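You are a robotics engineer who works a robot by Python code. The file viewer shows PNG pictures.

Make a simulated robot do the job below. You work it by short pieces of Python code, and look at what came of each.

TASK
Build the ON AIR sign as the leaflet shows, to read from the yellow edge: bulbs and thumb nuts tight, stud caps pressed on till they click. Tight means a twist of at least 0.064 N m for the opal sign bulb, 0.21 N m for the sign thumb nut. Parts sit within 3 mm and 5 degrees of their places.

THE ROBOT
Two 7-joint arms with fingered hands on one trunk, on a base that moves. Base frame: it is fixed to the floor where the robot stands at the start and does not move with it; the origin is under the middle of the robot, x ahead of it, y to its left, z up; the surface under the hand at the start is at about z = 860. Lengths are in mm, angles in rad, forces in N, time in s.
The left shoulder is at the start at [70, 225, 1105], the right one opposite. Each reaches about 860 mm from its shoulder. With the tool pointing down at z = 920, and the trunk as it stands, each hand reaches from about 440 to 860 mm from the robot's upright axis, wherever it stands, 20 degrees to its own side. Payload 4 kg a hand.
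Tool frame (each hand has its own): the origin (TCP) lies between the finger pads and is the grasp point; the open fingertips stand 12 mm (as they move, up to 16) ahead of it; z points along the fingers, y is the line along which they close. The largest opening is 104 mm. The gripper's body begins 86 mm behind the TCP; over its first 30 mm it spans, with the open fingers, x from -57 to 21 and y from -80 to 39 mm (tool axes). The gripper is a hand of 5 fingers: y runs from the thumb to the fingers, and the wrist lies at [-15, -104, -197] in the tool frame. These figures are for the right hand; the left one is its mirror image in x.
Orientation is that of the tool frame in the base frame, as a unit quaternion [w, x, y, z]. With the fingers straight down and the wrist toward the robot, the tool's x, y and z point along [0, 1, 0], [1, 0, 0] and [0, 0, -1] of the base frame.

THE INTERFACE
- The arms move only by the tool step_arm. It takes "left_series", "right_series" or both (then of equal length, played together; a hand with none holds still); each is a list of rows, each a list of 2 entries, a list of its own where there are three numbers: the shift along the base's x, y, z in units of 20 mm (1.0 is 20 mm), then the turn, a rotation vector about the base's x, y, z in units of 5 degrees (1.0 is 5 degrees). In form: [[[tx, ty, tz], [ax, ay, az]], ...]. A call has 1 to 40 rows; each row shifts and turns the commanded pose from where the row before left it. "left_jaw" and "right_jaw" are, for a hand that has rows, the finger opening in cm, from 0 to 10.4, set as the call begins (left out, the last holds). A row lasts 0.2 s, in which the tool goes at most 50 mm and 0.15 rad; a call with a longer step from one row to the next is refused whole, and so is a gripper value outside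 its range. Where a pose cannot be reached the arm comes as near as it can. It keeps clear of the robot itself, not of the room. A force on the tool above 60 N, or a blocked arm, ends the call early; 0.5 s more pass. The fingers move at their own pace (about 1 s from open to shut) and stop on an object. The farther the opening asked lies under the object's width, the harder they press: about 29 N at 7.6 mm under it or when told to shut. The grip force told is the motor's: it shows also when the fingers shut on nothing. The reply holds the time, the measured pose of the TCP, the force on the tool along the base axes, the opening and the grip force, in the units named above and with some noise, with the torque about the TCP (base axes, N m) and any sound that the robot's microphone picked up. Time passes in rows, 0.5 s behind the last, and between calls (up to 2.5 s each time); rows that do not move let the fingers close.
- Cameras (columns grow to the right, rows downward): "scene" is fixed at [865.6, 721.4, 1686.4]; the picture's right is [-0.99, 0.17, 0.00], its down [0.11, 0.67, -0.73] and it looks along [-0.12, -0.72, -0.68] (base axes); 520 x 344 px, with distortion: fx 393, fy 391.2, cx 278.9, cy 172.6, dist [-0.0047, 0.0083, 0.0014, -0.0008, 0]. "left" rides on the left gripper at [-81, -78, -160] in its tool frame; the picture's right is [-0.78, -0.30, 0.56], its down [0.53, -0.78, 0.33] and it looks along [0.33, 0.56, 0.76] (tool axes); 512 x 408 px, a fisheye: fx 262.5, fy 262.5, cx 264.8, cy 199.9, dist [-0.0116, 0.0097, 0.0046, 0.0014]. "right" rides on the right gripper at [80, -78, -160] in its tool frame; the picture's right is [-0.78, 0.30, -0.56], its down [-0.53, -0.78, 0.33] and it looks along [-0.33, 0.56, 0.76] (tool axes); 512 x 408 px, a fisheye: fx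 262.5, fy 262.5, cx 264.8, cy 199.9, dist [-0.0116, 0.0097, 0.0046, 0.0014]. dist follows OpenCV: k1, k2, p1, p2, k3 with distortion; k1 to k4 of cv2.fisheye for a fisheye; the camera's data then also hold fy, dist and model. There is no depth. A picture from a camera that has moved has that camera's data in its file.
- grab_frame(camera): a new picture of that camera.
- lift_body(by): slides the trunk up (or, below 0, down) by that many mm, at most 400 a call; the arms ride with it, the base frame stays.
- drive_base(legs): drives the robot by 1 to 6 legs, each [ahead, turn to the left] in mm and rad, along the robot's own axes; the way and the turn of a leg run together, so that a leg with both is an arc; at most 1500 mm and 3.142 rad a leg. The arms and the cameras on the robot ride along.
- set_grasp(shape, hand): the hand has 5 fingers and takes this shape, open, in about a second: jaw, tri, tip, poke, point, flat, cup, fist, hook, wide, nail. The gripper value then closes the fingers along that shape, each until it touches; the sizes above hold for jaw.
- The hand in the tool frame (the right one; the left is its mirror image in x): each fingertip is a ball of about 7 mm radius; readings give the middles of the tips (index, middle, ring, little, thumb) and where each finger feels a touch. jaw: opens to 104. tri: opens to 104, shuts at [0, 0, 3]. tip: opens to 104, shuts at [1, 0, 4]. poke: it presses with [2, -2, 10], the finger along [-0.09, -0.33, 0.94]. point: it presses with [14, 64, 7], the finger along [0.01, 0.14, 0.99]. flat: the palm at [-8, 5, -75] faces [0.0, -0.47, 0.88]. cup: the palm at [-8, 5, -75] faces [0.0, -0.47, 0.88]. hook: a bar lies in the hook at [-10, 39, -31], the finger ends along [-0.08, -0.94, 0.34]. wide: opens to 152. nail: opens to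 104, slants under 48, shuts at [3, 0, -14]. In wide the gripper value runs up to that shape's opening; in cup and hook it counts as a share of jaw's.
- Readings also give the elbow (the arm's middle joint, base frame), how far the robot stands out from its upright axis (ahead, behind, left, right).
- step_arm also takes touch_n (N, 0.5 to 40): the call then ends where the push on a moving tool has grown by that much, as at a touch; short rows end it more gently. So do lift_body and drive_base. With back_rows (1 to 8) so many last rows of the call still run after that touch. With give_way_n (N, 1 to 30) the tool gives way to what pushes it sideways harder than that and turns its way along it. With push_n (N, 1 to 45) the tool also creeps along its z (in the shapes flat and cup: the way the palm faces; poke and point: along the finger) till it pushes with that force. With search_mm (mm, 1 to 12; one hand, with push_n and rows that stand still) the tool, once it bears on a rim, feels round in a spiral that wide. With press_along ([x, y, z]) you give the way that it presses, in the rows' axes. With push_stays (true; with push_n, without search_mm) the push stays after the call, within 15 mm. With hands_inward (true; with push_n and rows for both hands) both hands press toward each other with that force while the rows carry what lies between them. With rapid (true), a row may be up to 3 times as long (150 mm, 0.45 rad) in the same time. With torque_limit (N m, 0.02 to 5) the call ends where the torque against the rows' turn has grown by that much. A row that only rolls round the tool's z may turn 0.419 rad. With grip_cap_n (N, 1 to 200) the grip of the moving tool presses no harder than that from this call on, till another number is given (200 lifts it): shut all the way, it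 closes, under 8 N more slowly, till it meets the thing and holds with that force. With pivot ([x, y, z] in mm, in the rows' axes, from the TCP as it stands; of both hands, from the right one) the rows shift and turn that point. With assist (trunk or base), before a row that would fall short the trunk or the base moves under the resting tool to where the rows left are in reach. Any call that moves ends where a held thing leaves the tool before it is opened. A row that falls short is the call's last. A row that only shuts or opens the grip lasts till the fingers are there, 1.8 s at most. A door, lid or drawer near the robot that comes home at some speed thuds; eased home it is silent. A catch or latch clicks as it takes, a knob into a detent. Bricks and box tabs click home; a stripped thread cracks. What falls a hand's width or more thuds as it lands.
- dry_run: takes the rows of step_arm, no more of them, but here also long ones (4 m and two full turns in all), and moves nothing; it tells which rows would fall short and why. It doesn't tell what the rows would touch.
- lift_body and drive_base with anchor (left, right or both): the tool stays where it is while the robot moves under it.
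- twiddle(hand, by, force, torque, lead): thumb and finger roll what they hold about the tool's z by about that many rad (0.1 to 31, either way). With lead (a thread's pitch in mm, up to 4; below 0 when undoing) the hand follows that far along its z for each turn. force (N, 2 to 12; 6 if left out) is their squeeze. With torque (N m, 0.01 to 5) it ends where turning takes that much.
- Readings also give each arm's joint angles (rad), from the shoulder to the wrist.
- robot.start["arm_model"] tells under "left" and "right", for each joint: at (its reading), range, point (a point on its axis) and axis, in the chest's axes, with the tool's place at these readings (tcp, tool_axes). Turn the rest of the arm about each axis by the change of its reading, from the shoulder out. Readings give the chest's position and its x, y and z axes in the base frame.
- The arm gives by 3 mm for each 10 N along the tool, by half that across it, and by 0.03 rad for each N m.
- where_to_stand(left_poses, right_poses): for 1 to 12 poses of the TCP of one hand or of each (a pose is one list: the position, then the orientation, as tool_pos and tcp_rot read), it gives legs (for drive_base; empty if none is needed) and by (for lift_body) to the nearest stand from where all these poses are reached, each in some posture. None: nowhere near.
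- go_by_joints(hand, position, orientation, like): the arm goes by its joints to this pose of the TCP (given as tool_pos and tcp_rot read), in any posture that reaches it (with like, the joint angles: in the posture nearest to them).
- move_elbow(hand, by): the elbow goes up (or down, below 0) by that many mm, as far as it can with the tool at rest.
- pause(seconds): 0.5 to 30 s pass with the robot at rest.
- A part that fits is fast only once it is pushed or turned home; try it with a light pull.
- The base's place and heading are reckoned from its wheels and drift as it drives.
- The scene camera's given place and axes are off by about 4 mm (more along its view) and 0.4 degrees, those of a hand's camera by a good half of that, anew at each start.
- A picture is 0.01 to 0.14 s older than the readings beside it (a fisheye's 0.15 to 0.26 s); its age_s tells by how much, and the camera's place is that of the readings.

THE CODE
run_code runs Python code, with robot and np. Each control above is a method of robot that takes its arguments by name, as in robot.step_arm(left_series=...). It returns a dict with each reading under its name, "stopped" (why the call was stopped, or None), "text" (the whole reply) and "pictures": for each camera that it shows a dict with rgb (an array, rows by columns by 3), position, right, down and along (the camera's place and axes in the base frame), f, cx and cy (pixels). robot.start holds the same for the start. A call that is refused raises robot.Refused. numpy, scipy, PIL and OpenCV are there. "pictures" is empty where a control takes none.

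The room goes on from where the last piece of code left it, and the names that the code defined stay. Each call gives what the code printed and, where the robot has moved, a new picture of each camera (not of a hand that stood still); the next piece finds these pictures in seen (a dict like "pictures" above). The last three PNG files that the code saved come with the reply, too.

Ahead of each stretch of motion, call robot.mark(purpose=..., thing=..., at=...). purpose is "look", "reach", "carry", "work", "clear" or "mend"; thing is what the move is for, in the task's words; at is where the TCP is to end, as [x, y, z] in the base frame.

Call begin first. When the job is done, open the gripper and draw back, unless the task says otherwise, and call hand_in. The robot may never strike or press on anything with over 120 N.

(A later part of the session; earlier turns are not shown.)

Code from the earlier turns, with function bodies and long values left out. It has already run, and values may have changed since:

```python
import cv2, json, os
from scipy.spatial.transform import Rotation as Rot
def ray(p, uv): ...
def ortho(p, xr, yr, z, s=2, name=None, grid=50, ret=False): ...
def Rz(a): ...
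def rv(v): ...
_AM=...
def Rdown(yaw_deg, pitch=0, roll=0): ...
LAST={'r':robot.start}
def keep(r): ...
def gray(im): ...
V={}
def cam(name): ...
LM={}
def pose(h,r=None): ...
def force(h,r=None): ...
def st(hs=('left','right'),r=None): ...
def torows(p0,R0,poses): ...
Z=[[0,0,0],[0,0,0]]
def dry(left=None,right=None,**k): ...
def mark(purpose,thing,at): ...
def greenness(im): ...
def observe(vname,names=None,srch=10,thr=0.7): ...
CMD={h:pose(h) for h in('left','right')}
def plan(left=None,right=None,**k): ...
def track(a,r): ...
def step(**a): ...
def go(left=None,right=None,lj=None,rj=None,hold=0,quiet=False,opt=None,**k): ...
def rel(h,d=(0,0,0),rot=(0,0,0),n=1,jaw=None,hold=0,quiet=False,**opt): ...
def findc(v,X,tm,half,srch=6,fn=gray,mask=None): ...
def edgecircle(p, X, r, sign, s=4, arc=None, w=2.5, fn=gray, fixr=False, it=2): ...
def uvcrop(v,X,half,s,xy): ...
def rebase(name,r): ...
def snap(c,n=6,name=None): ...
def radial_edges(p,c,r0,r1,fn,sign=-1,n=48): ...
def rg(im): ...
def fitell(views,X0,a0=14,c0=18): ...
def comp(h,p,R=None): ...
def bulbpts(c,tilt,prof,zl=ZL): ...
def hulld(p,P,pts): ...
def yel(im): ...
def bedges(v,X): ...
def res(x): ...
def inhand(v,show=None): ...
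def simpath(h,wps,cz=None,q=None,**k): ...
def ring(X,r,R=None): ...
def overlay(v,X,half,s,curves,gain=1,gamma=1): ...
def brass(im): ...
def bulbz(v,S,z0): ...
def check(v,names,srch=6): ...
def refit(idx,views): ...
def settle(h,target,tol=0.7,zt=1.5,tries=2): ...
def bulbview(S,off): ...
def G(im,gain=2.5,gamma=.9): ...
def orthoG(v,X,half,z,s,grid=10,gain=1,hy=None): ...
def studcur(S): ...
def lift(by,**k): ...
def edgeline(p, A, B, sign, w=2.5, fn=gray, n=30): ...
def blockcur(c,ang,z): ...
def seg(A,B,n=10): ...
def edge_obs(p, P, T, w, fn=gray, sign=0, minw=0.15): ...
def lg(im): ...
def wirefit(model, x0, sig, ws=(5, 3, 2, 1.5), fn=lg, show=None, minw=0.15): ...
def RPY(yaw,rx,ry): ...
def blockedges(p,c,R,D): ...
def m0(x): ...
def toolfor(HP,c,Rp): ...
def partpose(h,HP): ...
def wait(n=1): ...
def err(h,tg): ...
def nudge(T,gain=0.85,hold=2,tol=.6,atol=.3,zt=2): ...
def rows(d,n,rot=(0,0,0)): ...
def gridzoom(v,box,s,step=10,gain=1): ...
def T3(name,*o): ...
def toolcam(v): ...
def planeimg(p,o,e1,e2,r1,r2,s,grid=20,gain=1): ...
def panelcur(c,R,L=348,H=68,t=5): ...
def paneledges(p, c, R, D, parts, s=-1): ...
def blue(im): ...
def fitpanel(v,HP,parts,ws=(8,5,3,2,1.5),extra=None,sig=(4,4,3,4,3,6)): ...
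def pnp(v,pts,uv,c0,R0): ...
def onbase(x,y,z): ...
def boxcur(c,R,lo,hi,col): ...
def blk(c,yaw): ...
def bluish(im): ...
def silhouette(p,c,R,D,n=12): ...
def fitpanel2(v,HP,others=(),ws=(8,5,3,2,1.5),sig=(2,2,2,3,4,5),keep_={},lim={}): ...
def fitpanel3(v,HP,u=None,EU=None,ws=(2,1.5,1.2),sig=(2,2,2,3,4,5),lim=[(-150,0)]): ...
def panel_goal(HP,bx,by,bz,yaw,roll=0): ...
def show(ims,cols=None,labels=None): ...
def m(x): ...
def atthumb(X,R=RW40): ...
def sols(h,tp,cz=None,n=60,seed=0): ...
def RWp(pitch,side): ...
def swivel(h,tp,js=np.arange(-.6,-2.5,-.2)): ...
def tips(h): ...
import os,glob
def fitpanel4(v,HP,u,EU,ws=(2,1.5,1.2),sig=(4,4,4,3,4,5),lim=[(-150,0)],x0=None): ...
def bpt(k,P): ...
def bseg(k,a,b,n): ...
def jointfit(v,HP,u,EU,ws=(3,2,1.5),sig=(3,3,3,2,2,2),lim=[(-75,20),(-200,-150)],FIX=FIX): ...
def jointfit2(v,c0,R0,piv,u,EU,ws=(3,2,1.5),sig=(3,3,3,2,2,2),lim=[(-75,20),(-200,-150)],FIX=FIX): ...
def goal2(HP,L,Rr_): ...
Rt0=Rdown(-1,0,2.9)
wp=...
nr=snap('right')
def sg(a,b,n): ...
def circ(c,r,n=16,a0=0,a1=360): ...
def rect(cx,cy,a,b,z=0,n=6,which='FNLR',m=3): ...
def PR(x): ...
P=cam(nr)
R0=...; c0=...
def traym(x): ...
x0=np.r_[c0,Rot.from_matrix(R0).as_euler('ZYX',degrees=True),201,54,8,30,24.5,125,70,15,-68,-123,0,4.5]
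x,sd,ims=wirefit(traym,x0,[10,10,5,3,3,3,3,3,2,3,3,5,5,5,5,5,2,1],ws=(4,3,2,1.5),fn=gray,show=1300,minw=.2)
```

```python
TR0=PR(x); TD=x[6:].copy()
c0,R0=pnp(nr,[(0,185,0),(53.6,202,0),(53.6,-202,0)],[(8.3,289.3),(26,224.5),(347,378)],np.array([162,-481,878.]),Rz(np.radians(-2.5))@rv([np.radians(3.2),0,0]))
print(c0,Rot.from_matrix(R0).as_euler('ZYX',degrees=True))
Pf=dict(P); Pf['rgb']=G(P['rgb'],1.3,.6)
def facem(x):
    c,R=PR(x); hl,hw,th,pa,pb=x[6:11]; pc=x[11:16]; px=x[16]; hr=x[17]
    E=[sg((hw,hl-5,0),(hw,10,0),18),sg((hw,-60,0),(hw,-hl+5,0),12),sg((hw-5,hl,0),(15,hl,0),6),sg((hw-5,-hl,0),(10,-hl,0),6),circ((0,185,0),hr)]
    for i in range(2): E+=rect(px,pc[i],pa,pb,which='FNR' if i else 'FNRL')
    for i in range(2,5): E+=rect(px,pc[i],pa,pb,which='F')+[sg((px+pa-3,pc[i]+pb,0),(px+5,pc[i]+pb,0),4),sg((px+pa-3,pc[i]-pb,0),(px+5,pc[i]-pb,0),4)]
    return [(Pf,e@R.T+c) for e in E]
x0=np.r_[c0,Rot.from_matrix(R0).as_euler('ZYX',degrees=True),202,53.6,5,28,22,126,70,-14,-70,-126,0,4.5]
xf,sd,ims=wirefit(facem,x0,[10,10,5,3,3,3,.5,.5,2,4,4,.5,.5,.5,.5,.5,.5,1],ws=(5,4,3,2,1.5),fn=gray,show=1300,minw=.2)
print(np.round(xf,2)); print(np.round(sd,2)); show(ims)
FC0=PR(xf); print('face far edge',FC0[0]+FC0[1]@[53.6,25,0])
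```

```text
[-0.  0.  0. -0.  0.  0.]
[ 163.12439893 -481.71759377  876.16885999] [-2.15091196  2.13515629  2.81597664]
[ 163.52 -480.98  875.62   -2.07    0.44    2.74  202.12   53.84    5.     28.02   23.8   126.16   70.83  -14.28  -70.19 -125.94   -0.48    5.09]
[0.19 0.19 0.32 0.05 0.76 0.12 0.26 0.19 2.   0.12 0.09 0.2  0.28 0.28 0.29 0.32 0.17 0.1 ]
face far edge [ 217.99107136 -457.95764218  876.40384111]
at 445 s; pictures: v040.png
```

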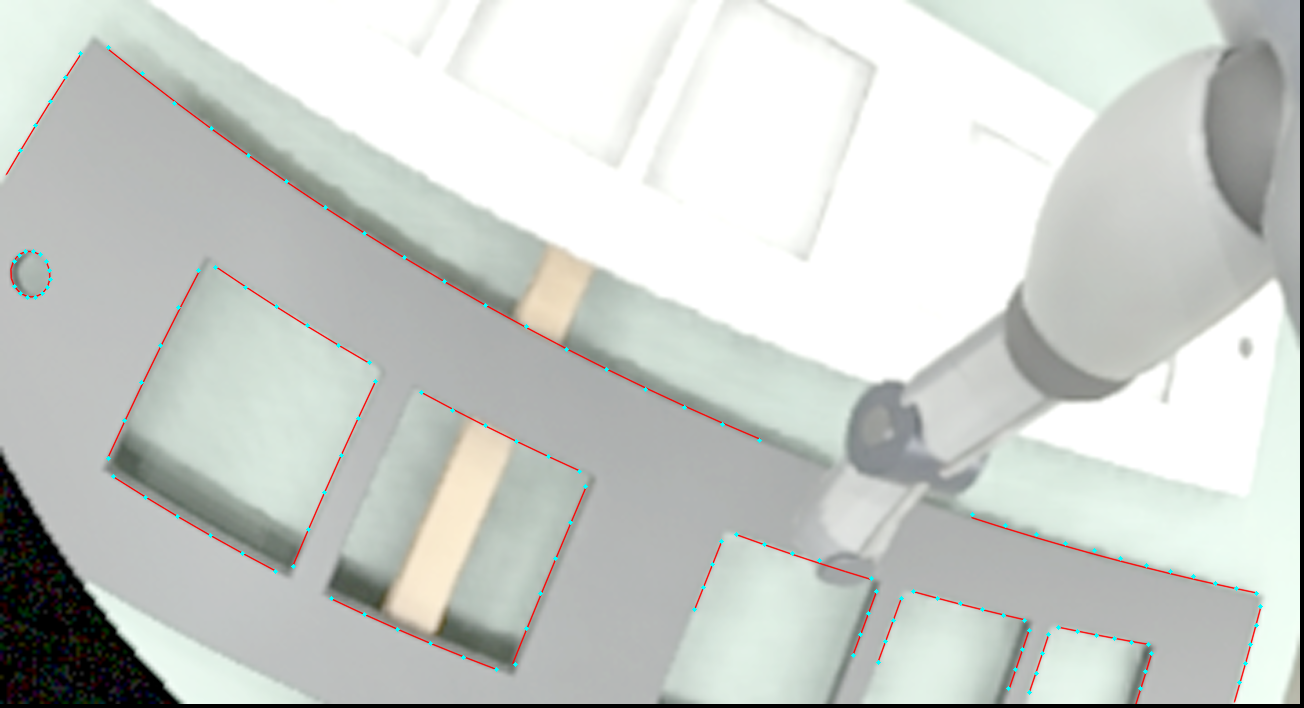

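```python
c,Rt_=TR0
Rg=Rdown(0.96,0,3.2)
base=c+Rt_@[0,2,-4.6]
mark('reach','white letter tray',base)
go(right=[(base+[1.0,0,28],Rg)],rj=118,hold=3,quiet=True); st('right')
ft=np.array(LAST['r']['right_fingertips']); print(np.round(ft,1)); print(tips('right'))
nr=snap('right'); P=cam(nr)
x2,sd,ims=wirefit(traym,np.r_[x],[3,3,2,1,1,1]+[.01]*12,ws=(3,2,1.5),fn=gray,show=900,minw=.2); print(np.round(x2[:6],2)); show(ims)
```

```text
right p [ 295.  -454.7  904.1] ypr [ 0.8 -0.1  3. ] F [ 0.5 -0.8  1. ] T [ 0.02  0.   -0.02] gap 119.1 grip 0.0 elb [ -64. -596. 1232.] q [ 1.71  0.85 -2.14  1.42 -1.86  0.56 -2.33]
  stopped: None | clock: 447.0 | left_mean force: [0.17, -0.05, 0.36] | right_mean force: [0.22, 0.07, -0.03] | right joints allow a turn about the tool's z of: [2.094, 0.0] | chest z 1210.1
[[  6.1  64.   -1.1]
 [-11.3  64.9   0.7]
 [-26.8  65.7  -3.5]
 [-42.7  63.7 -23.6]
 [  0.1 -64.7  -2.1]]
[[ 358.9 -447.7  905.4]
 [ 360.  -465.   902.7]
 [ 361.1 -480.7  906.1]
 [ 359.3 -497.6  925.4]
 [ 230.3 -455.6  906.3]]
[ 296.72 -455.    879.83    0.97   -0.22    3.18]
at 447 s; pictures: scene, right, v041.png
```

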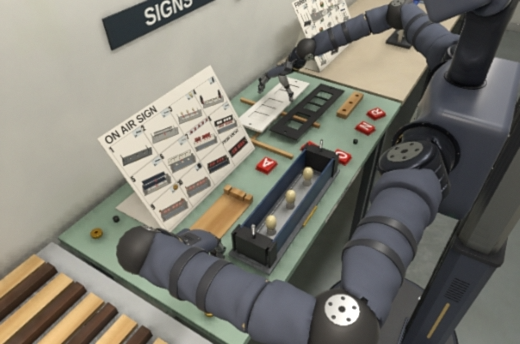

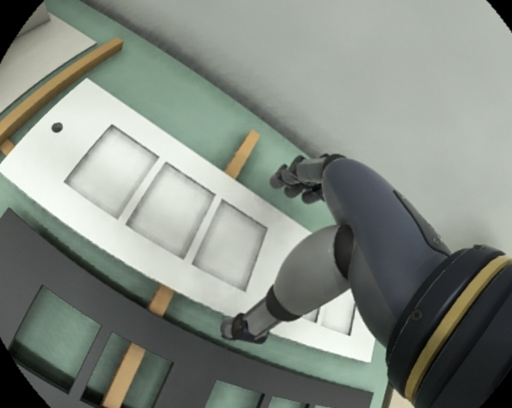

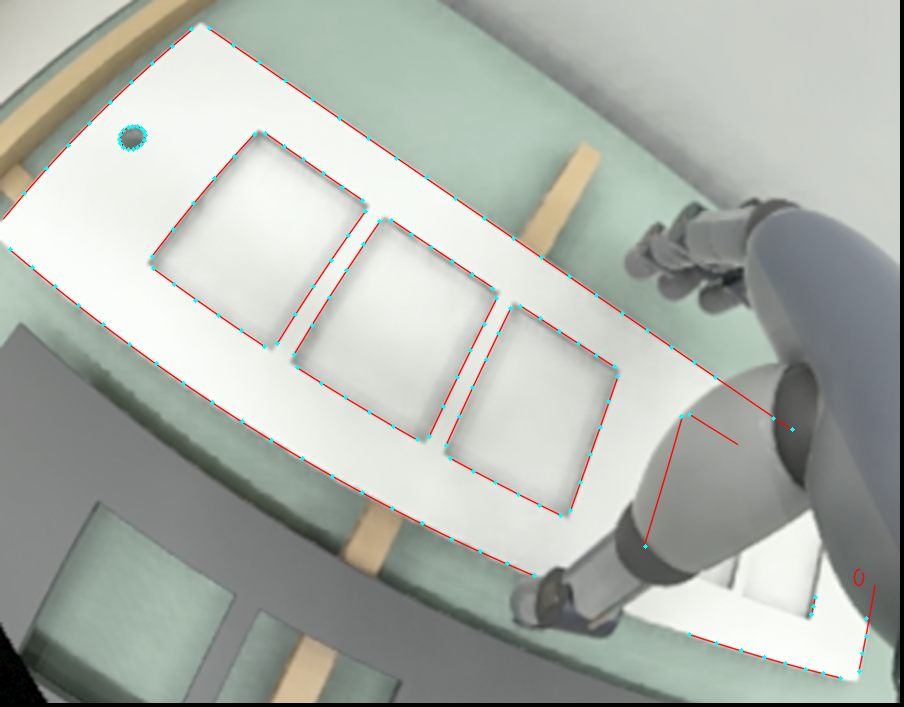

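```python
r=step(right_series=rows([1.5,0,-8],1)+rows([0,0,-19.5],4)+[Z],touch_n=3); st('right'); print(tips('right'))
if not r['stopped']:
    r=step(right_series=[Z]*4,right_jaw=9.4); st('right'); print(tips('right')); print(np.round(LAST['r']['right_fingertips'],1))
```

```text
right p [ 297.9 -454.9  874.3] ypr [ 0.8 -0.1  3. ] F [ 0.4  0.  -0.7] T [-0.   -0.01  0.02] gap 118.8 grip 0.0 elb [ -59. -590. 1216.] q [ 1.64  0.82 -2.14  1.37 -1.9   0.52 -2.3 ]
  stopped: None | clock: 448.5 | right joints allow a turn about the tool's z of: [1.92, 0.0] | chest z 1210.1
[[ 363.  -447.7  875.8]
 [ 364.5 -465.1  873.7]
 [ 364.  -480.9  876.3]
 [ 362.2 -497.8  895.6]
 [ 231.8 -455.8  876.2]]
right p [ 297.4 -455.1  876.2] ypr [ 0.8 -0.4  3.1] F [-2.1 -0.8  3.5] T [0.02 0.33 0.02] gap 101.2 grip 27.8 elb [ -59. -590. 1216.] q [ 1.64  0.82 -2.14  1.37 -1.87  0.52 -2.32]
  stopped: None | clock: 450.2 | left_mean force: [-0.14, -0.04, 0.14] | right_mean force: [-0.97, 0.25, 1.78] | right_touch: [[7.1, 54.9, -4.3], [-11.5, 54.9, 3.0], [-27.0, 55.5, 0.3], -, [0.7, -52.8, -2.8]] | right joints allow a turn about the tool's z of: [1.92, 0.0] | chest z 1211.0
[[ 356.9 -448.7  874.7]
 [ 357.4 -464.7  872.5]
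 [ 358.5 -481.6  874.5]
 [ 353.2 -498.2  890.9]
 [ 239.7 -455.3  875.9]]
[[  5.5  59.6   1.4]
 [-10.6  59.9   2.7]
 [-27.4  60.7  -0.2]
 [-43.   55.  -17.5]
 [  0.6 -57.7   0.7]]
at 450 s; pictures: scene, right
```

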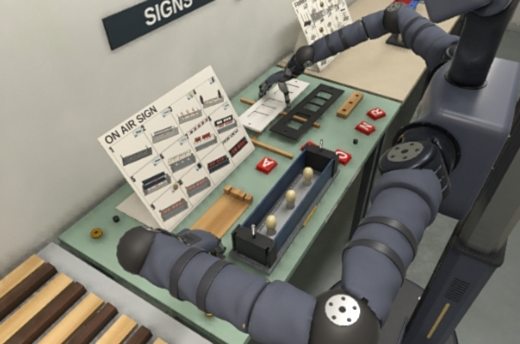

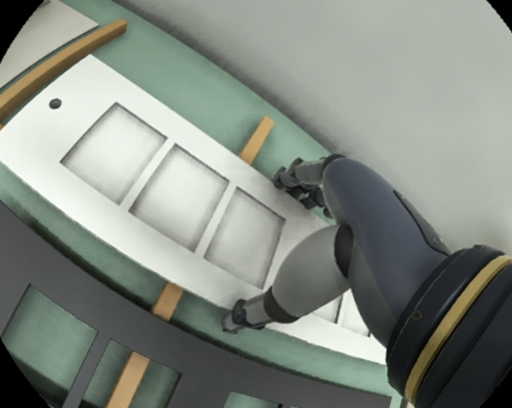

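```python
for k in ('wL',): LM[k]['gone']=True
mark('carry','white letter tray',[3.4,-10.6,946])
r=step(right_series=rows([0,0,12],3)+rows([-5,0,48],4,[-2,0,0])+[Z]*3); st('right')
def trayE(which='all'):
    hl,hw,th,pa,pb=TD[:5]; pc=TD[5:10]; hr=4.5
    E=[sg((hw,hl-5,0),(hw,25,0),18),sg((hw-5,hl,0),(-hw+15,hl,0),10),sg((-hw,hl-15,-th),(-hw,20,-th),18),sg((-hw,-85,-th),(-hw,-170,-th),8),circ((0,185,0),hr)]
    for i in range(3): E+=rect(0,pc[i],pa,pb)
    return E
def fitplate(v,c0,R0,E,sig=(3,3,3,2,2,2),ws=(4,3,2,1.5),pic=None,size=900,h='right'):
    P=pic or cam(v)
    def ps(x): return c0+x[:3],rv(np.radians([x[5],x[4],x[3]]))@R0
    x,sd,ims=wirefit(lambda x:[(P,e@ps(x)[1].T+ps(x)[0]) for e in E],np.zeros(6),sig,ws=ws,fn=gray,show=size,minw=.2); c,Rp=ps(x)
    print('plate',np.round(c,1),np.round(Rot.from_matrix(Rp).as_euler('ZYX',degrees=True),2),'sd',np.round(sd,2),'holes',np.round(c+Rp@[0,185,0],1),np.round(c+Rp@[0,-185,0],1))
    p,R=V[v]['pose']; return (R.T@(c-p),R.T@Rp),ims
nr=snap('right')
HT=(Rdown(.8,-.4,3.1).T@(np.array([298.5,-455,879.8])-[297.4,-455.1,876.2]),Rdown(.8,-.4,3.1).T@TR0[1])
HT,ims=fitplate(nr,*partpose('right',HT),trayE(),ws=(7,5,3,2,1.5),sig=(3,3,3,3,3,3)); print(HT[0]); show(ims)
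```

```text
right p [ 292.1 -455.4  934.6] ypr [ 0.9 -0.2  1.1] F [-0.1 -0.6  0.5] T [ 0.04 -0.03 -0.01] gap 93.9 grip 0.0 elb [ -74. -600. 1247.] q [ 1.77  0.87 -2.14  1.47 -1.86  0.64 -2.33]
  stopped: stopped in row 9 (right hand): the held thing left the tool; the commanded pose is now the measured one | clock: 452.3 | left_mean force: [0.05, 0.31, -0.01] | right_mean force: [-1.45, 0.05, 1.42] | right joints allow a turn about the tool's z of: [2.094, -0.175] | stopped in row 9 (right hand): the held thing left the tool; the commanded pose is now the measured one | chest z 1212.7
plate [ 294.1 -454.5  937.9] [ 0.23  2.69 -0.59] sd [0.22 0.12 0.4  0.08 0.26 0.14] holes [ 293.3 -269.5  936. ] [ 294.9 -639.5  939.8]
[ 0.97047519  1.96230095 -3.31892976]
at 452 s; pictures: scene, right, v042.png
```

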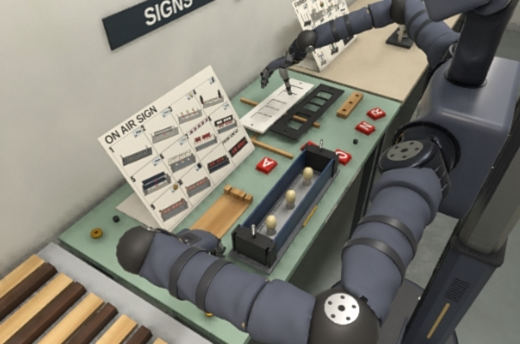

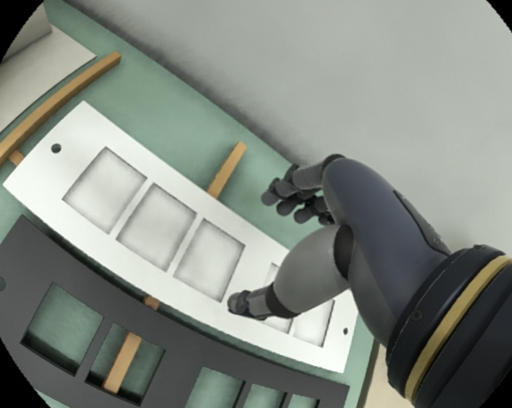

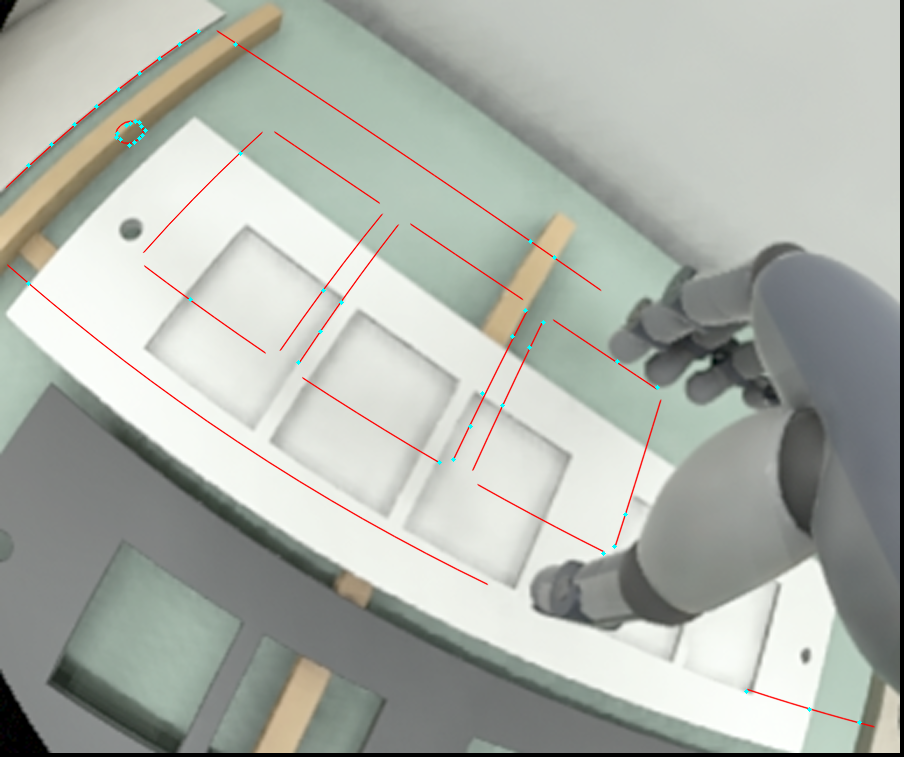

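```python
print(LAST['r']['text'])
vs=[k for k in V if k.startswith('R_')][-3:]; print(vs,[V[k]['r']['right_finger_gap'] for k in vs])
ims=[]
for k in vs:
    im=V[k]['p']['rgb']; ims.append(cv2.resize(G(im[130:390,200:400],1.3,.7),None,fx=3.3,fy=3.3,interpolation=cv2.INTER_CUBIC))
show(ims,3)
```

```text
clock: 452.3
left_tool_pos: [922.6, 253.2, 1000.2]
left_tcp_rot: [0.002, 0.942, -0.335, -0.001]
left_contact_force: [-0.7, -0.3, -0.1]
left_mean force: [0.05, 0.31, -0.01]
left_ft_torque: [0.0, 0.0, 0.0]
left_finger_gap: 51.5
left_gripper_force: 0.1
left_shape: jaw
left_fingertips: [[-4.7, 33.6, 4.1], [11.7, 32.2, 3.0], [26.9, 32.9, 0.5], [42.2, 36.4, -12.7], [-0.3, -34.5, 2.7]]
left_joint angles: [1.037, 1.628, -1.114, 1.614, 2.248, -1.503, -1.613]
left_elbow: [751.5, 505.0, 1220.4]
right_tool_pos: [634.7, -532.6, 934.6]
right_tcp_rot: [-0.006, 0.9, 0.436, 0.008]
right_contact_force: [-0.5, -0.4, 0.5]
right_mean force: [-1.45, 0.05, 1.42]
right_ft_torque: [0.01, -0.05, -0.01]
right_finger_gap: 93.9
right_gripper_force: 0.0
right_shape: wide
right_fingertips: [[6.3, 52.4, 4.4], [-10.5, 52.5, 3.5], [-26.8, 53.9, 0.5], [-43.6, 54.3, -16.5], [0.1, -56.0, 3.2]]
right_joint angles: [1.77, 0.866, -2.136, 1.47, -1.859, 0.644, -2.332]
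right_elbow: [259.3, -413.1, 1247.4]
right joints allow a turn about the tool's z of: [2.094, -0.175]
trunk travel left (down, up): [-708.0, 232.0]
robot x, y, heading: [337.1, 131.4, -0.697]
stands out: [731.0, 270.0, 632.0, 543.0]
chest position: [337.4, 130.1, 1212.7]
chest axes: [[0.7651, -0.644, -0.0003], [0.644, 0.7651, 0.0], [0.0002, -0.0002, 1.0]]
stopped in row 9 (right hand): the held thing left the tool; the commanded pose is now the measured one
['R_97', 'R_99', 'R_100'] [150.9, 119.1, 93.9]
at 452 s; pictures: v043.png
```

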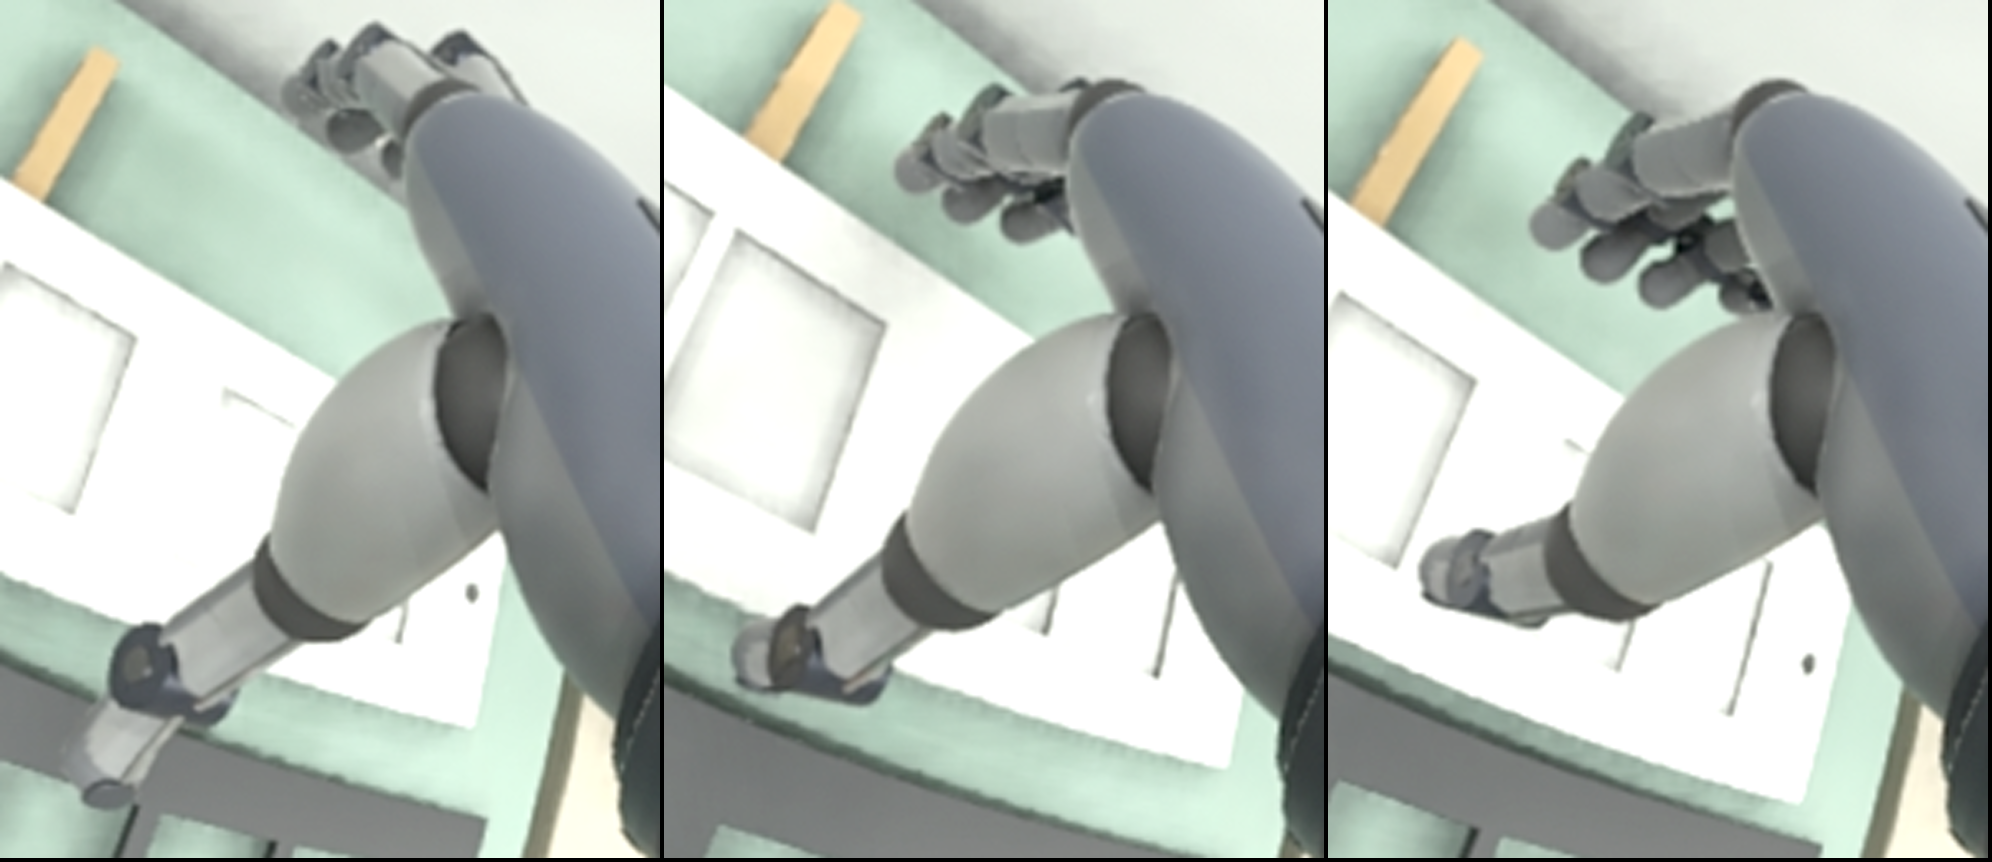

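```python
def toolray(v,uv):
    P=cam(v); p,R=V[v]['pose']; return R.T@(P['position']-p),R.T@ray(P,np.array(uv,float))
def px(i,u,v): return (200+(u-664*i)/3.3,130+v/3.3)
for i,k,ip,tp_ in[(0,'R_97',(175,680),(100,765)),(1,'R_99',(832,668),(765,655)),(2,'R_100',(1505,585),(1450,570))]:
    ft=np.array(V[k]['r']['right_fingertips']); o,d=toolray(k,px(i,*tp_)); t=(ft[4]-o)@d/(d@d); print(k,'tip',ft[4],'ray',np.round(o+d*t,1))
    o,d=toolray(k,px(i,*ip))
    for z in(-22,-27,-32): print('   IP',np.round(o+d*(ft[4][2]+z-o[2])/d[2],1))
for i,k,dip,tp_ in[(1,'R_99',(950,150),(918,168)),(2,'R_100',(1592,195),(1555,222))]:
    ft=np.array(V[k]['r']['right_fingertips']); o,d=toolray(k,px(i,*tp_)); t=(ft[0]-o)@d/(d@d); print(k,'tip',ft[0],'ray',np.round(o+d*t,1))
    o,d=toolray(k,px(i,*dip))
    for x_ in(ft[0][0],ft[0][0]+2): print('   DIP',np.round(o+d*(x_-o[0])/d[0],1))
P=cam('R_100')
c0,R0=pnp('R_100',[(0,185,0),(0,-185,0),(53.6,202,0),(-53.6,202,0)],[(56.2,148.3),(345.8,331),(83.5,101),(3.5,184)],np.array([280,-459,879.5]),Rz(np.radians(-1))@rv([np.radians(2.9),0,0]))
E=trayE()+[circ((0,-185,0),4.5,10),sg((0,-202,0),(-48,-202,0),6)]
H_t,ims=fitplate('R_100',c0,R0,E); TR1=partpose('right',H_t); show(ims)
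xf2,sd,ims=wirefit(lambda x:[(dict(P,rgb=G(P['rgb'],1.3,.6)),e) for _,e in facem(x)],xf,[3,3,2,1,1,1]+[.01]*12,ws=(4,3,2,1.5),fn=gray,minw=.2); print(np.round(xf2[:6],2),np.round(xf[:6],2))
```

```text
R_97 tip [  0.6 -84.2 -15.3] ray [  1.  -85.1 -15.1]
   IP [  5.5 -66.6 -37.3]
   IP [  8.6 -67.1 -42.3]
   IP [ 11.7 -67.6 -47.3]
R_99 tip [  0.1 -64.7  -2.1] ray [  1.4 -63.9  -1.5]
   IP [ -0.6 -63.7 -24.1]
   IP [  2.4 -64.2 -29.1]
   IP [  5.4 -64.8 -34.1]
R_100 tip [  0.1 -56.    3.2] ray [  1.8 -45.    1.8]
   IP [ -0.  -47.5 -18.8]
   IP [  2.9 -48.5 -23.8]
   IP [  5.7 -49.6 -28.8]
R_99 tip [ 6.1 64.  -1.1] ray [ 6.1 62.6  0.1]
   DIP [  6.1  61.5 -13.9]
   DIP [  8.1  57.8 -17.7]
R_100 tip [ 6.3 52.4  4.4] ray [ 4.8 48.3  6.8]
   DIP [  6.3  47.9 -11.2]
   DIP [  8.3  44.5 -15.2]
[ 0.2  0.1  0.   0.  -0.2 -0.1 -0.1 -0.1]
plate [ 282.6 -454.4  879.2] [-1.07 -0.42  2.37] sd [0.07 0.06 0.12 0.03 0.2  0.05] holes [ 286.  -269.6  886.9] [ 279.2 -639.2  871.6]
[ 163.95 -480.82  874.98   -2.04    0.57    2.65] [ 163.52 -480.98  875.62   -2.07    0.44    2.74]
at 452 s; pictures: v044.png
```

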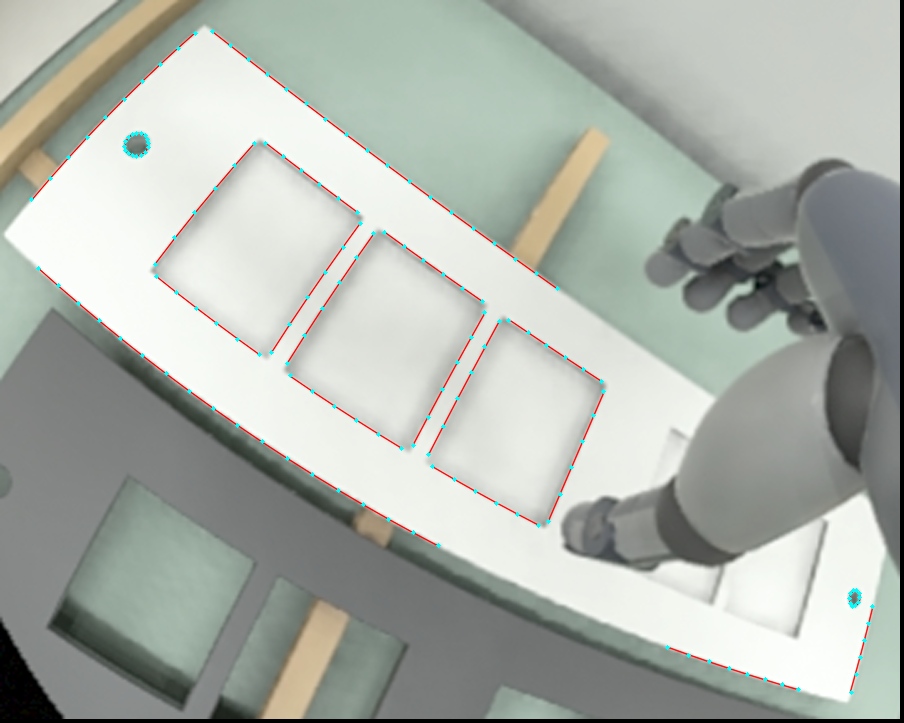

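```python
fs=sorted(glob.glob('*'),key=os.path.getmtime)[-14:]; print(fs)
```

```text
['v032.png', 'v033.png', 'v034.png', 'v035.png', 'v036.png', 'v037.png', 'v038.png', 'v039.png', 'v040.png', 'v041.png', 'v042.png', 'pics', 'v043.png', 'v044.png']
at 452 s; pictures: none, as the robot has not moved
```

```python
fs=sorted(glob.glob('pics/*'),key=os.path.getmtime)[-8:]; print(fs)
```

```text
['pics/729_right.json', 'pics/061_left.png', 'pics/636_right.png', 'pics/877_scene.json', 'pics/084_left.png', 'pics/017_right.png', 'pics/344_right.json', 'pics/588_left.json']
at 452 s; pictures: none, as the robot has not moved
```

```python
fs=sorted(glob.glob('pics/*_right.png'),key=lambda s:int(os.path.basename(s).split('_')[0])); print(len(fs),fs[-22:])
from PIL import Image
ims=[cv2.resize(np.array(Image.open(f).convert('RGB')),None,fx=.4,fy=.4) for f in fs[-18:]]
show(ims,6,[f[5:9] for f in fs[-18:]])
```

```text
501 ['pics/970_right.png', 'pics/971_right.png', 'pics/972_right.png', 'pics/973_right.png', 'pics/974_right.png', 'pics/975_right.png', 'pics/982_right.png', 'pics/984_right.png', 'pics/985_right.png', 'pics/986_right.png', 'pics/987_right.png', 'pics/988_right.png', 'pics/989_right.png', 'pics/990_right.png', 'pics/993_right.png', 'pics/995_right.png', 'pics/996_right.png', 'pics/997_right.png', 'pics/998_right.png', 'pics/999_right.png', 'pics/1000_right.png', 'pics/1001_right.png']
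at 452 s; pictures: v045.png
```

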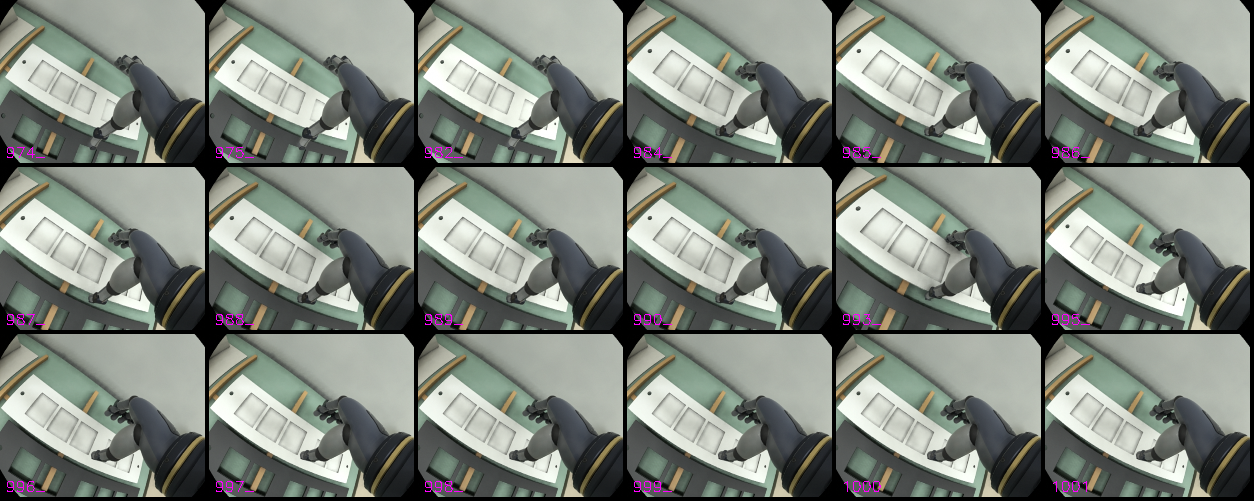

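```python
ims=[]
for n in (990,993,1001):
    im=np.array(Image.open('pics/%d_right.png'%n).convert('RGB'))
    ims.append(cv2.resize(G(im[270:360,205:305],1.3,.7),None,fx=6,fy=6,interpolation=cv2.INTER_CUBIC))
for n in (990,993,1001):
    im=np.array(Image.open('pics/%d_right.png'%n).convert('RGB'))
    ims.append(cv2.resize(G(im[140:230,250:350],1.3,.7),None,fx=6,fy=6,interpolation=cv2.INTER_CUBIC))
show(ims,3)
```

```text
at 452 s; pictures: v046.png
```

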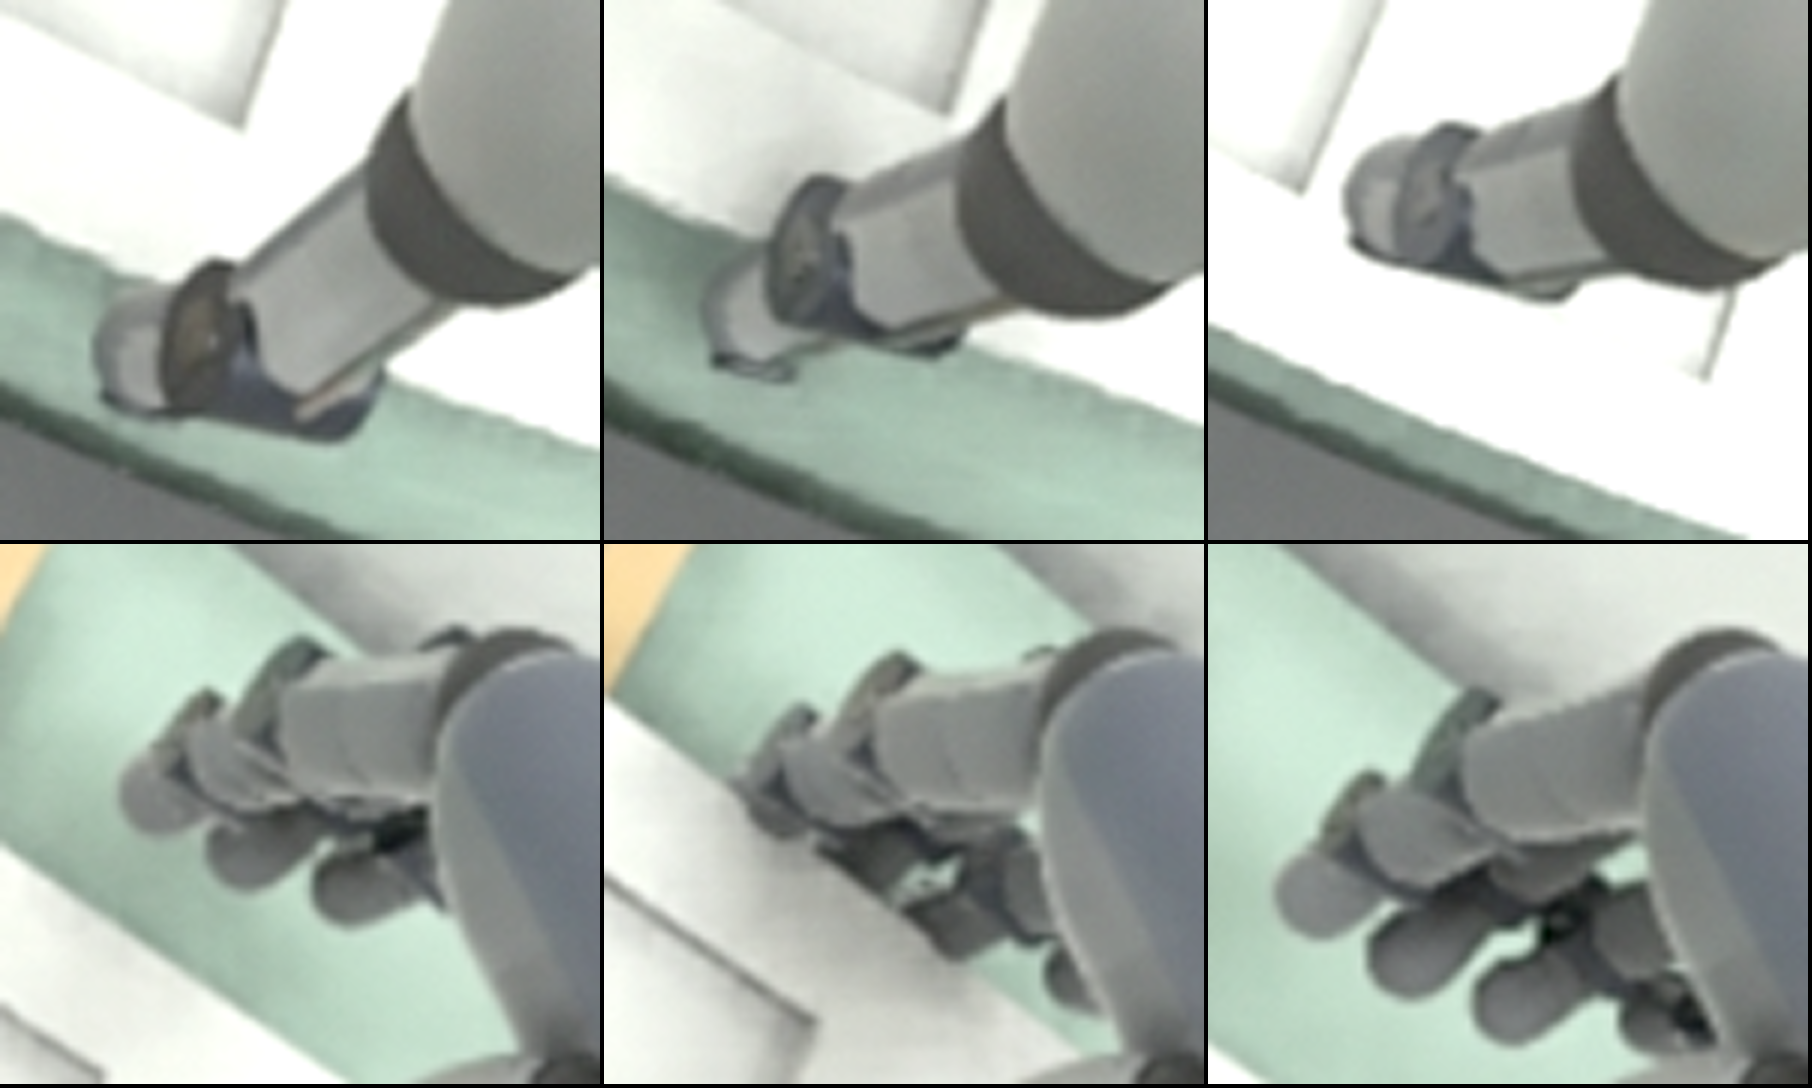

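```python
c,Rt_=TR1
Rg=Rdown(-0.5,0,2.4)
mark('mend','white letter tray',[298,-452.5,872.5])
CMD['right']=pose('right')
go(right=[(np.array([292.5,-452.5,897.]),Rg)],rj=122,hold=4,quiet=True); st('right'); print(tips('right'))
print('near edge',c+Rt_@[-53.6,0,0],'face edge',PR(xf2)[0]+PR(xf2)[1]@[53.8,28,0])
```

```text
right p [ 291.6 -451.8  895.7] ypr [-0.5  0.4  2.5] F [-0.8 -0.6 -0.3] T [ 0.    0.   -0.02] gap 120.9 grip 0.2 elb [ -65. -595. 1228.] q [ 1.68  0.85 -2.13  1.44 -1.96  0.57 -2.22]
  stopped: None | clock: 453.8 | left_mean force: [-0.04, 0.11, -0.11] | right_mean force: [-0.22, -0.04, -0.13] | right joints allow a turn about the tool's z of: [2.094, -0.175] | chest z 1212.7
[[ 359.1 -446.9  898.7]
 [ 359.9 -463.7  897.4]
 [ 358.8 -479.8  899.9]
 [ 355.9 -496.8  918.4]
 [ 223.8 -451.5  898.3]]
near edge [ 229.01959656 -453.37451836  878.85397698] face edge [ 218.7204053  -454.78411031  875.73460254]
at 454 s; pictures: scene, right
```

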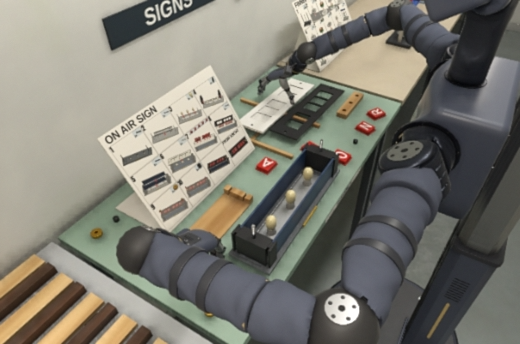

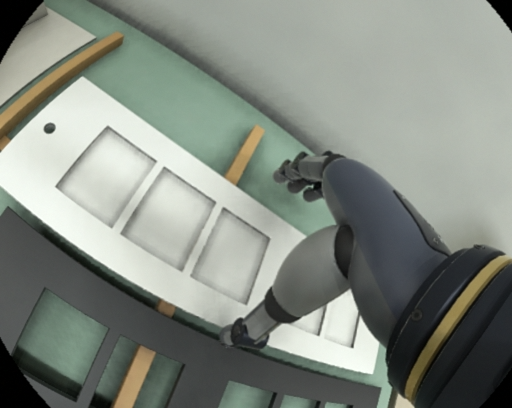

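```python
print(CMD['right'][0])
r=step(right_series=rows([-1.8,0,-16.5],4)+rows([3.5,0,-3.5],2)+rows([5.5,0,-4],3)+[Z],touch_n=9); st('right'); print(tips('right'))
if not r['stopped']:
    r=step(right_series=[Z]*4,right_jaw=9.4,grip_cap_n=14); st('right'); print(tips('right')); print(np.round(LAST['r']['right_fingertips'],1))
nr=snap('right'); im=V[nr]['p']['rgb']
show([cv2.resize(G(im[270:360,205:305],1.3,.7),None,fx=6,fy=6,interpolation=cv2.INTER_CUBIC),cv2.resize(G(im[140:230,250:350],1.3,.7),None,fx=6,fy=6,interpolation=cv2.INTER_CUBIC)],2)
```

```text
[ 292.5 -452.5  897. ]
right p [ 294.  -449.8  879.6] ypr [-0.3 -0.6  2.4] F [-1.3 -0.8  3.7] T [0.   0.36 0.03] gap 122.4 grip 0.1 elb [ -57. -591. 1222.] q [ 1.64  0.82 -2.13  1.4  -1.93  0.56 -2.25]
  stopped: stopped in row 9 (right hand): the force on the tool changed by as much as was asked; the commanded pose now lies on the row's line, as far along as the tool got | clock: 456.2 | right_touch: [-, -, -, -, [-1.0, -73.7, 2.2]] | right joints allow a turn about the tool's z of: [2.094, -0.175] | stopped in row 9 (right hand): the force on the tool changed by as much as was asked; the commanded pose now lies on the row's line, as far along as the tool got | chest z 1212.2
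[[ 361.4 -444.7  881.4]
 [ 362.3 -461.6  880.1]
 [ 361.3 -477.6  882.6]
 [ 358.8 -494.6  901.1]
 [ 226.2 -449.   884.3]]
at 456 s; pictures: scene, right, v047.png
```

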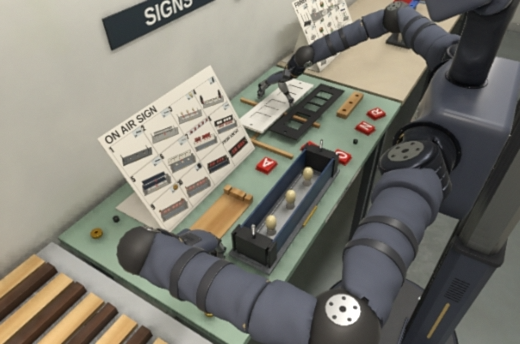

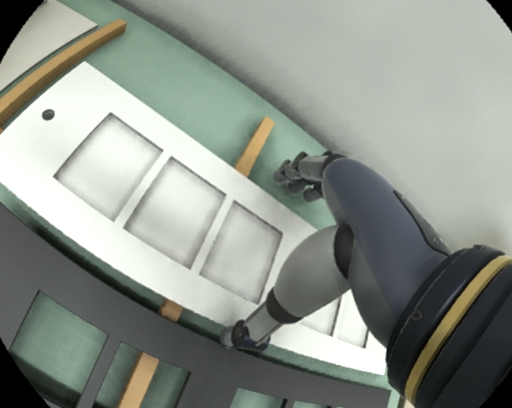

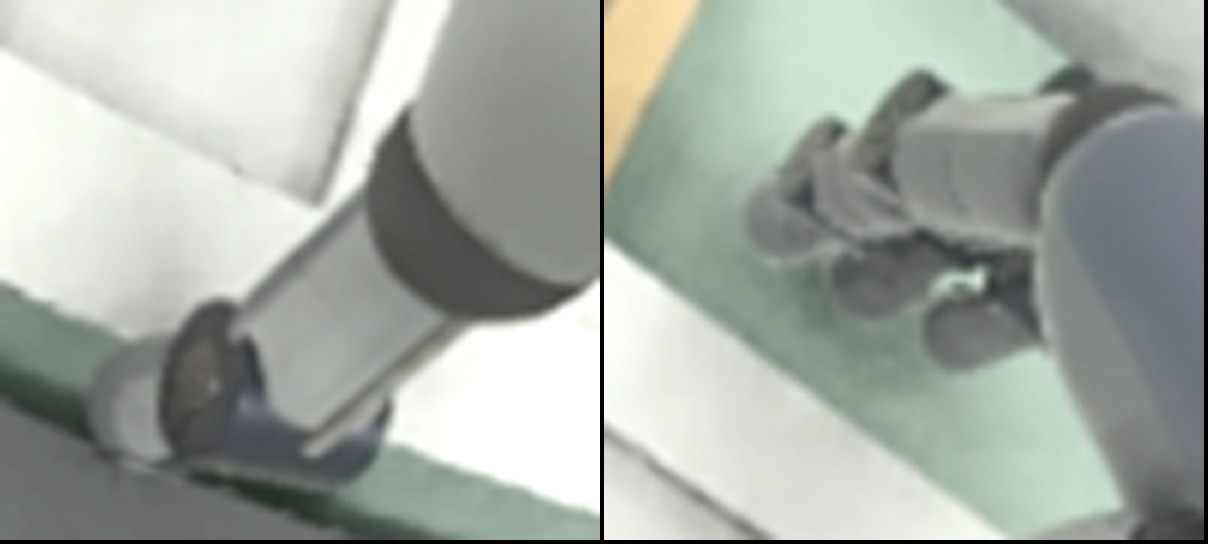

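```python
CMD['right']=pose('right')
mark('mend','white letter tray',[365,-452,885])
Rg=Rdown(-0.5,0,2.4)
step(right_series=rows([0,0,14],2))
go(right=[(np.array([330,-453,900.]),Rg),(np.array([341,-453,895.]),Rg)],rj=70,hold=1,quiet=True); print(tips('right'))
r=step(right_series=rows([0,0,-14],5)+[Z],touch_n=2); st('right'); print(tips('right'))
```

```text
[[ 383.3 -450.1  890. ]
 [ 383.6 -467.7  890. ]
 [ 385.1 -483.   893. ]
 [ 386.2 -499.7  905.9]
 [ 302.1 -455.2  890.3]]
right p [ 342.3 -455.1  888.4] ypr [-0.8  0.6  2.5] F [ 0.1  0.2 -0.3] T [-0.02  0.06  0.01] gap 69.5 grip 0.0 elb [ -36. -562. 1208.] q [ 1.6   0.71 -2.08  1.16 -1.75  0.54 -2.45]
  stopped: stopped in row 4 (right hand): the force on the tool changed by as much as was asked; the commanded pose now lies on the row's line, as far along as the tool got | clock: 459.8 | right joints allow a turn about the tool's z of: [1.571, 0.0] | stopped in row 4 (right hand): the force on the tool changed by as much as was asked; the commanded pose now lies on the row's line, as far along as the tool got | chest z 1213.1
[[ 382.9 -449.5  885.7]
 [ 384.5 -466.4  884. ]
 [ 385.1 -482.3  887.7]
 [ 386.2 -499.   900.5]
 [ 299.3 -454.1  884.4]]
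at 460 s; pictures: scene, right
```

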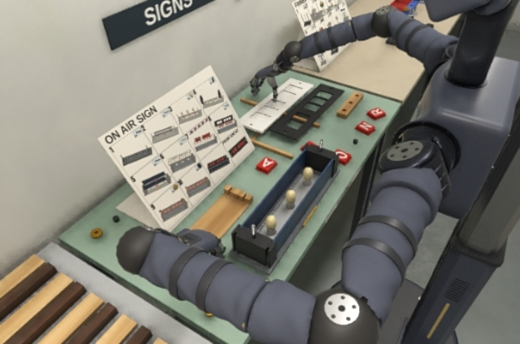

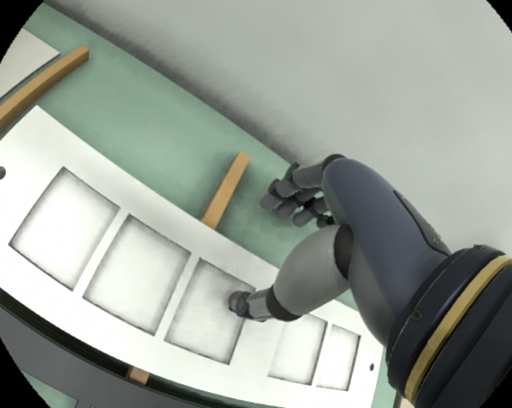

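```python
r=step(right_series=rows([4,0,-1.2],1)+rows([21,0,-0.5],5)+[Z],touch_n=14); st('right'); print(tips('right'))
nr=snap('right')
Eb=[sg((53.6,150,0),(53.6,-20,0),18),sg((-53.6,110,-7.4),(-53.6,-100,-7.4),18),circ((0,-185,0),4.5,10),sg((30,-202,0),(-48,-202,0),8)]+rect(0,126,31,24.85)+rect(0,70,31,24.85)+rect(0,-70,31,24.85,which='NR')+rect(0,-126,31,24.85,which='NR')
H_t,ims=fitplate(nr,TR1[0]+[17,0,0],TR1[1],Eb,ws=(8,6,4,3,2,1.5),sig=(6,3,2,2,1,1)); TR2=partpose('right',H_t); show(ims)
```

```text
right p [ 366.3 -453.8  887.7] ypr [-0.8  0.4  2.5] F [-1.1  0.   3.9] T [-0.    0.21  0.03] gap 69.4 grip 0.1 elb [ -19. -544. 1198.] q [ 1.55  0.64 -2.02  1.   -1.62  0.56 -2.61]
  stopped: None | clock: 461.6 | right_touch: [-, -, -, -, [2.8, -46.4, 10.3]] | right joints allow a turn about the tool's z of: [1.396, 0.0] | chest z 1212.5
[[ 406.8 -448.2  884.8]
 [ 408.5 -465.1  883.1]
 [ 409.  -480.9  886.8]
 [ 410.2 -497.6  899.7]
 [ 323.2 -452.8  883.9]]
plate [ 296.6 -453.9  879.9] [-1.31 -0.68  3.22] sd [0.07 0.06 0.12 0.03 0.29 0.05] holes [ 300.7 -269.2  890.3] [ 292.5 -638.5  869.5]
at 462 s; pictures: scene, right, v048.png
```

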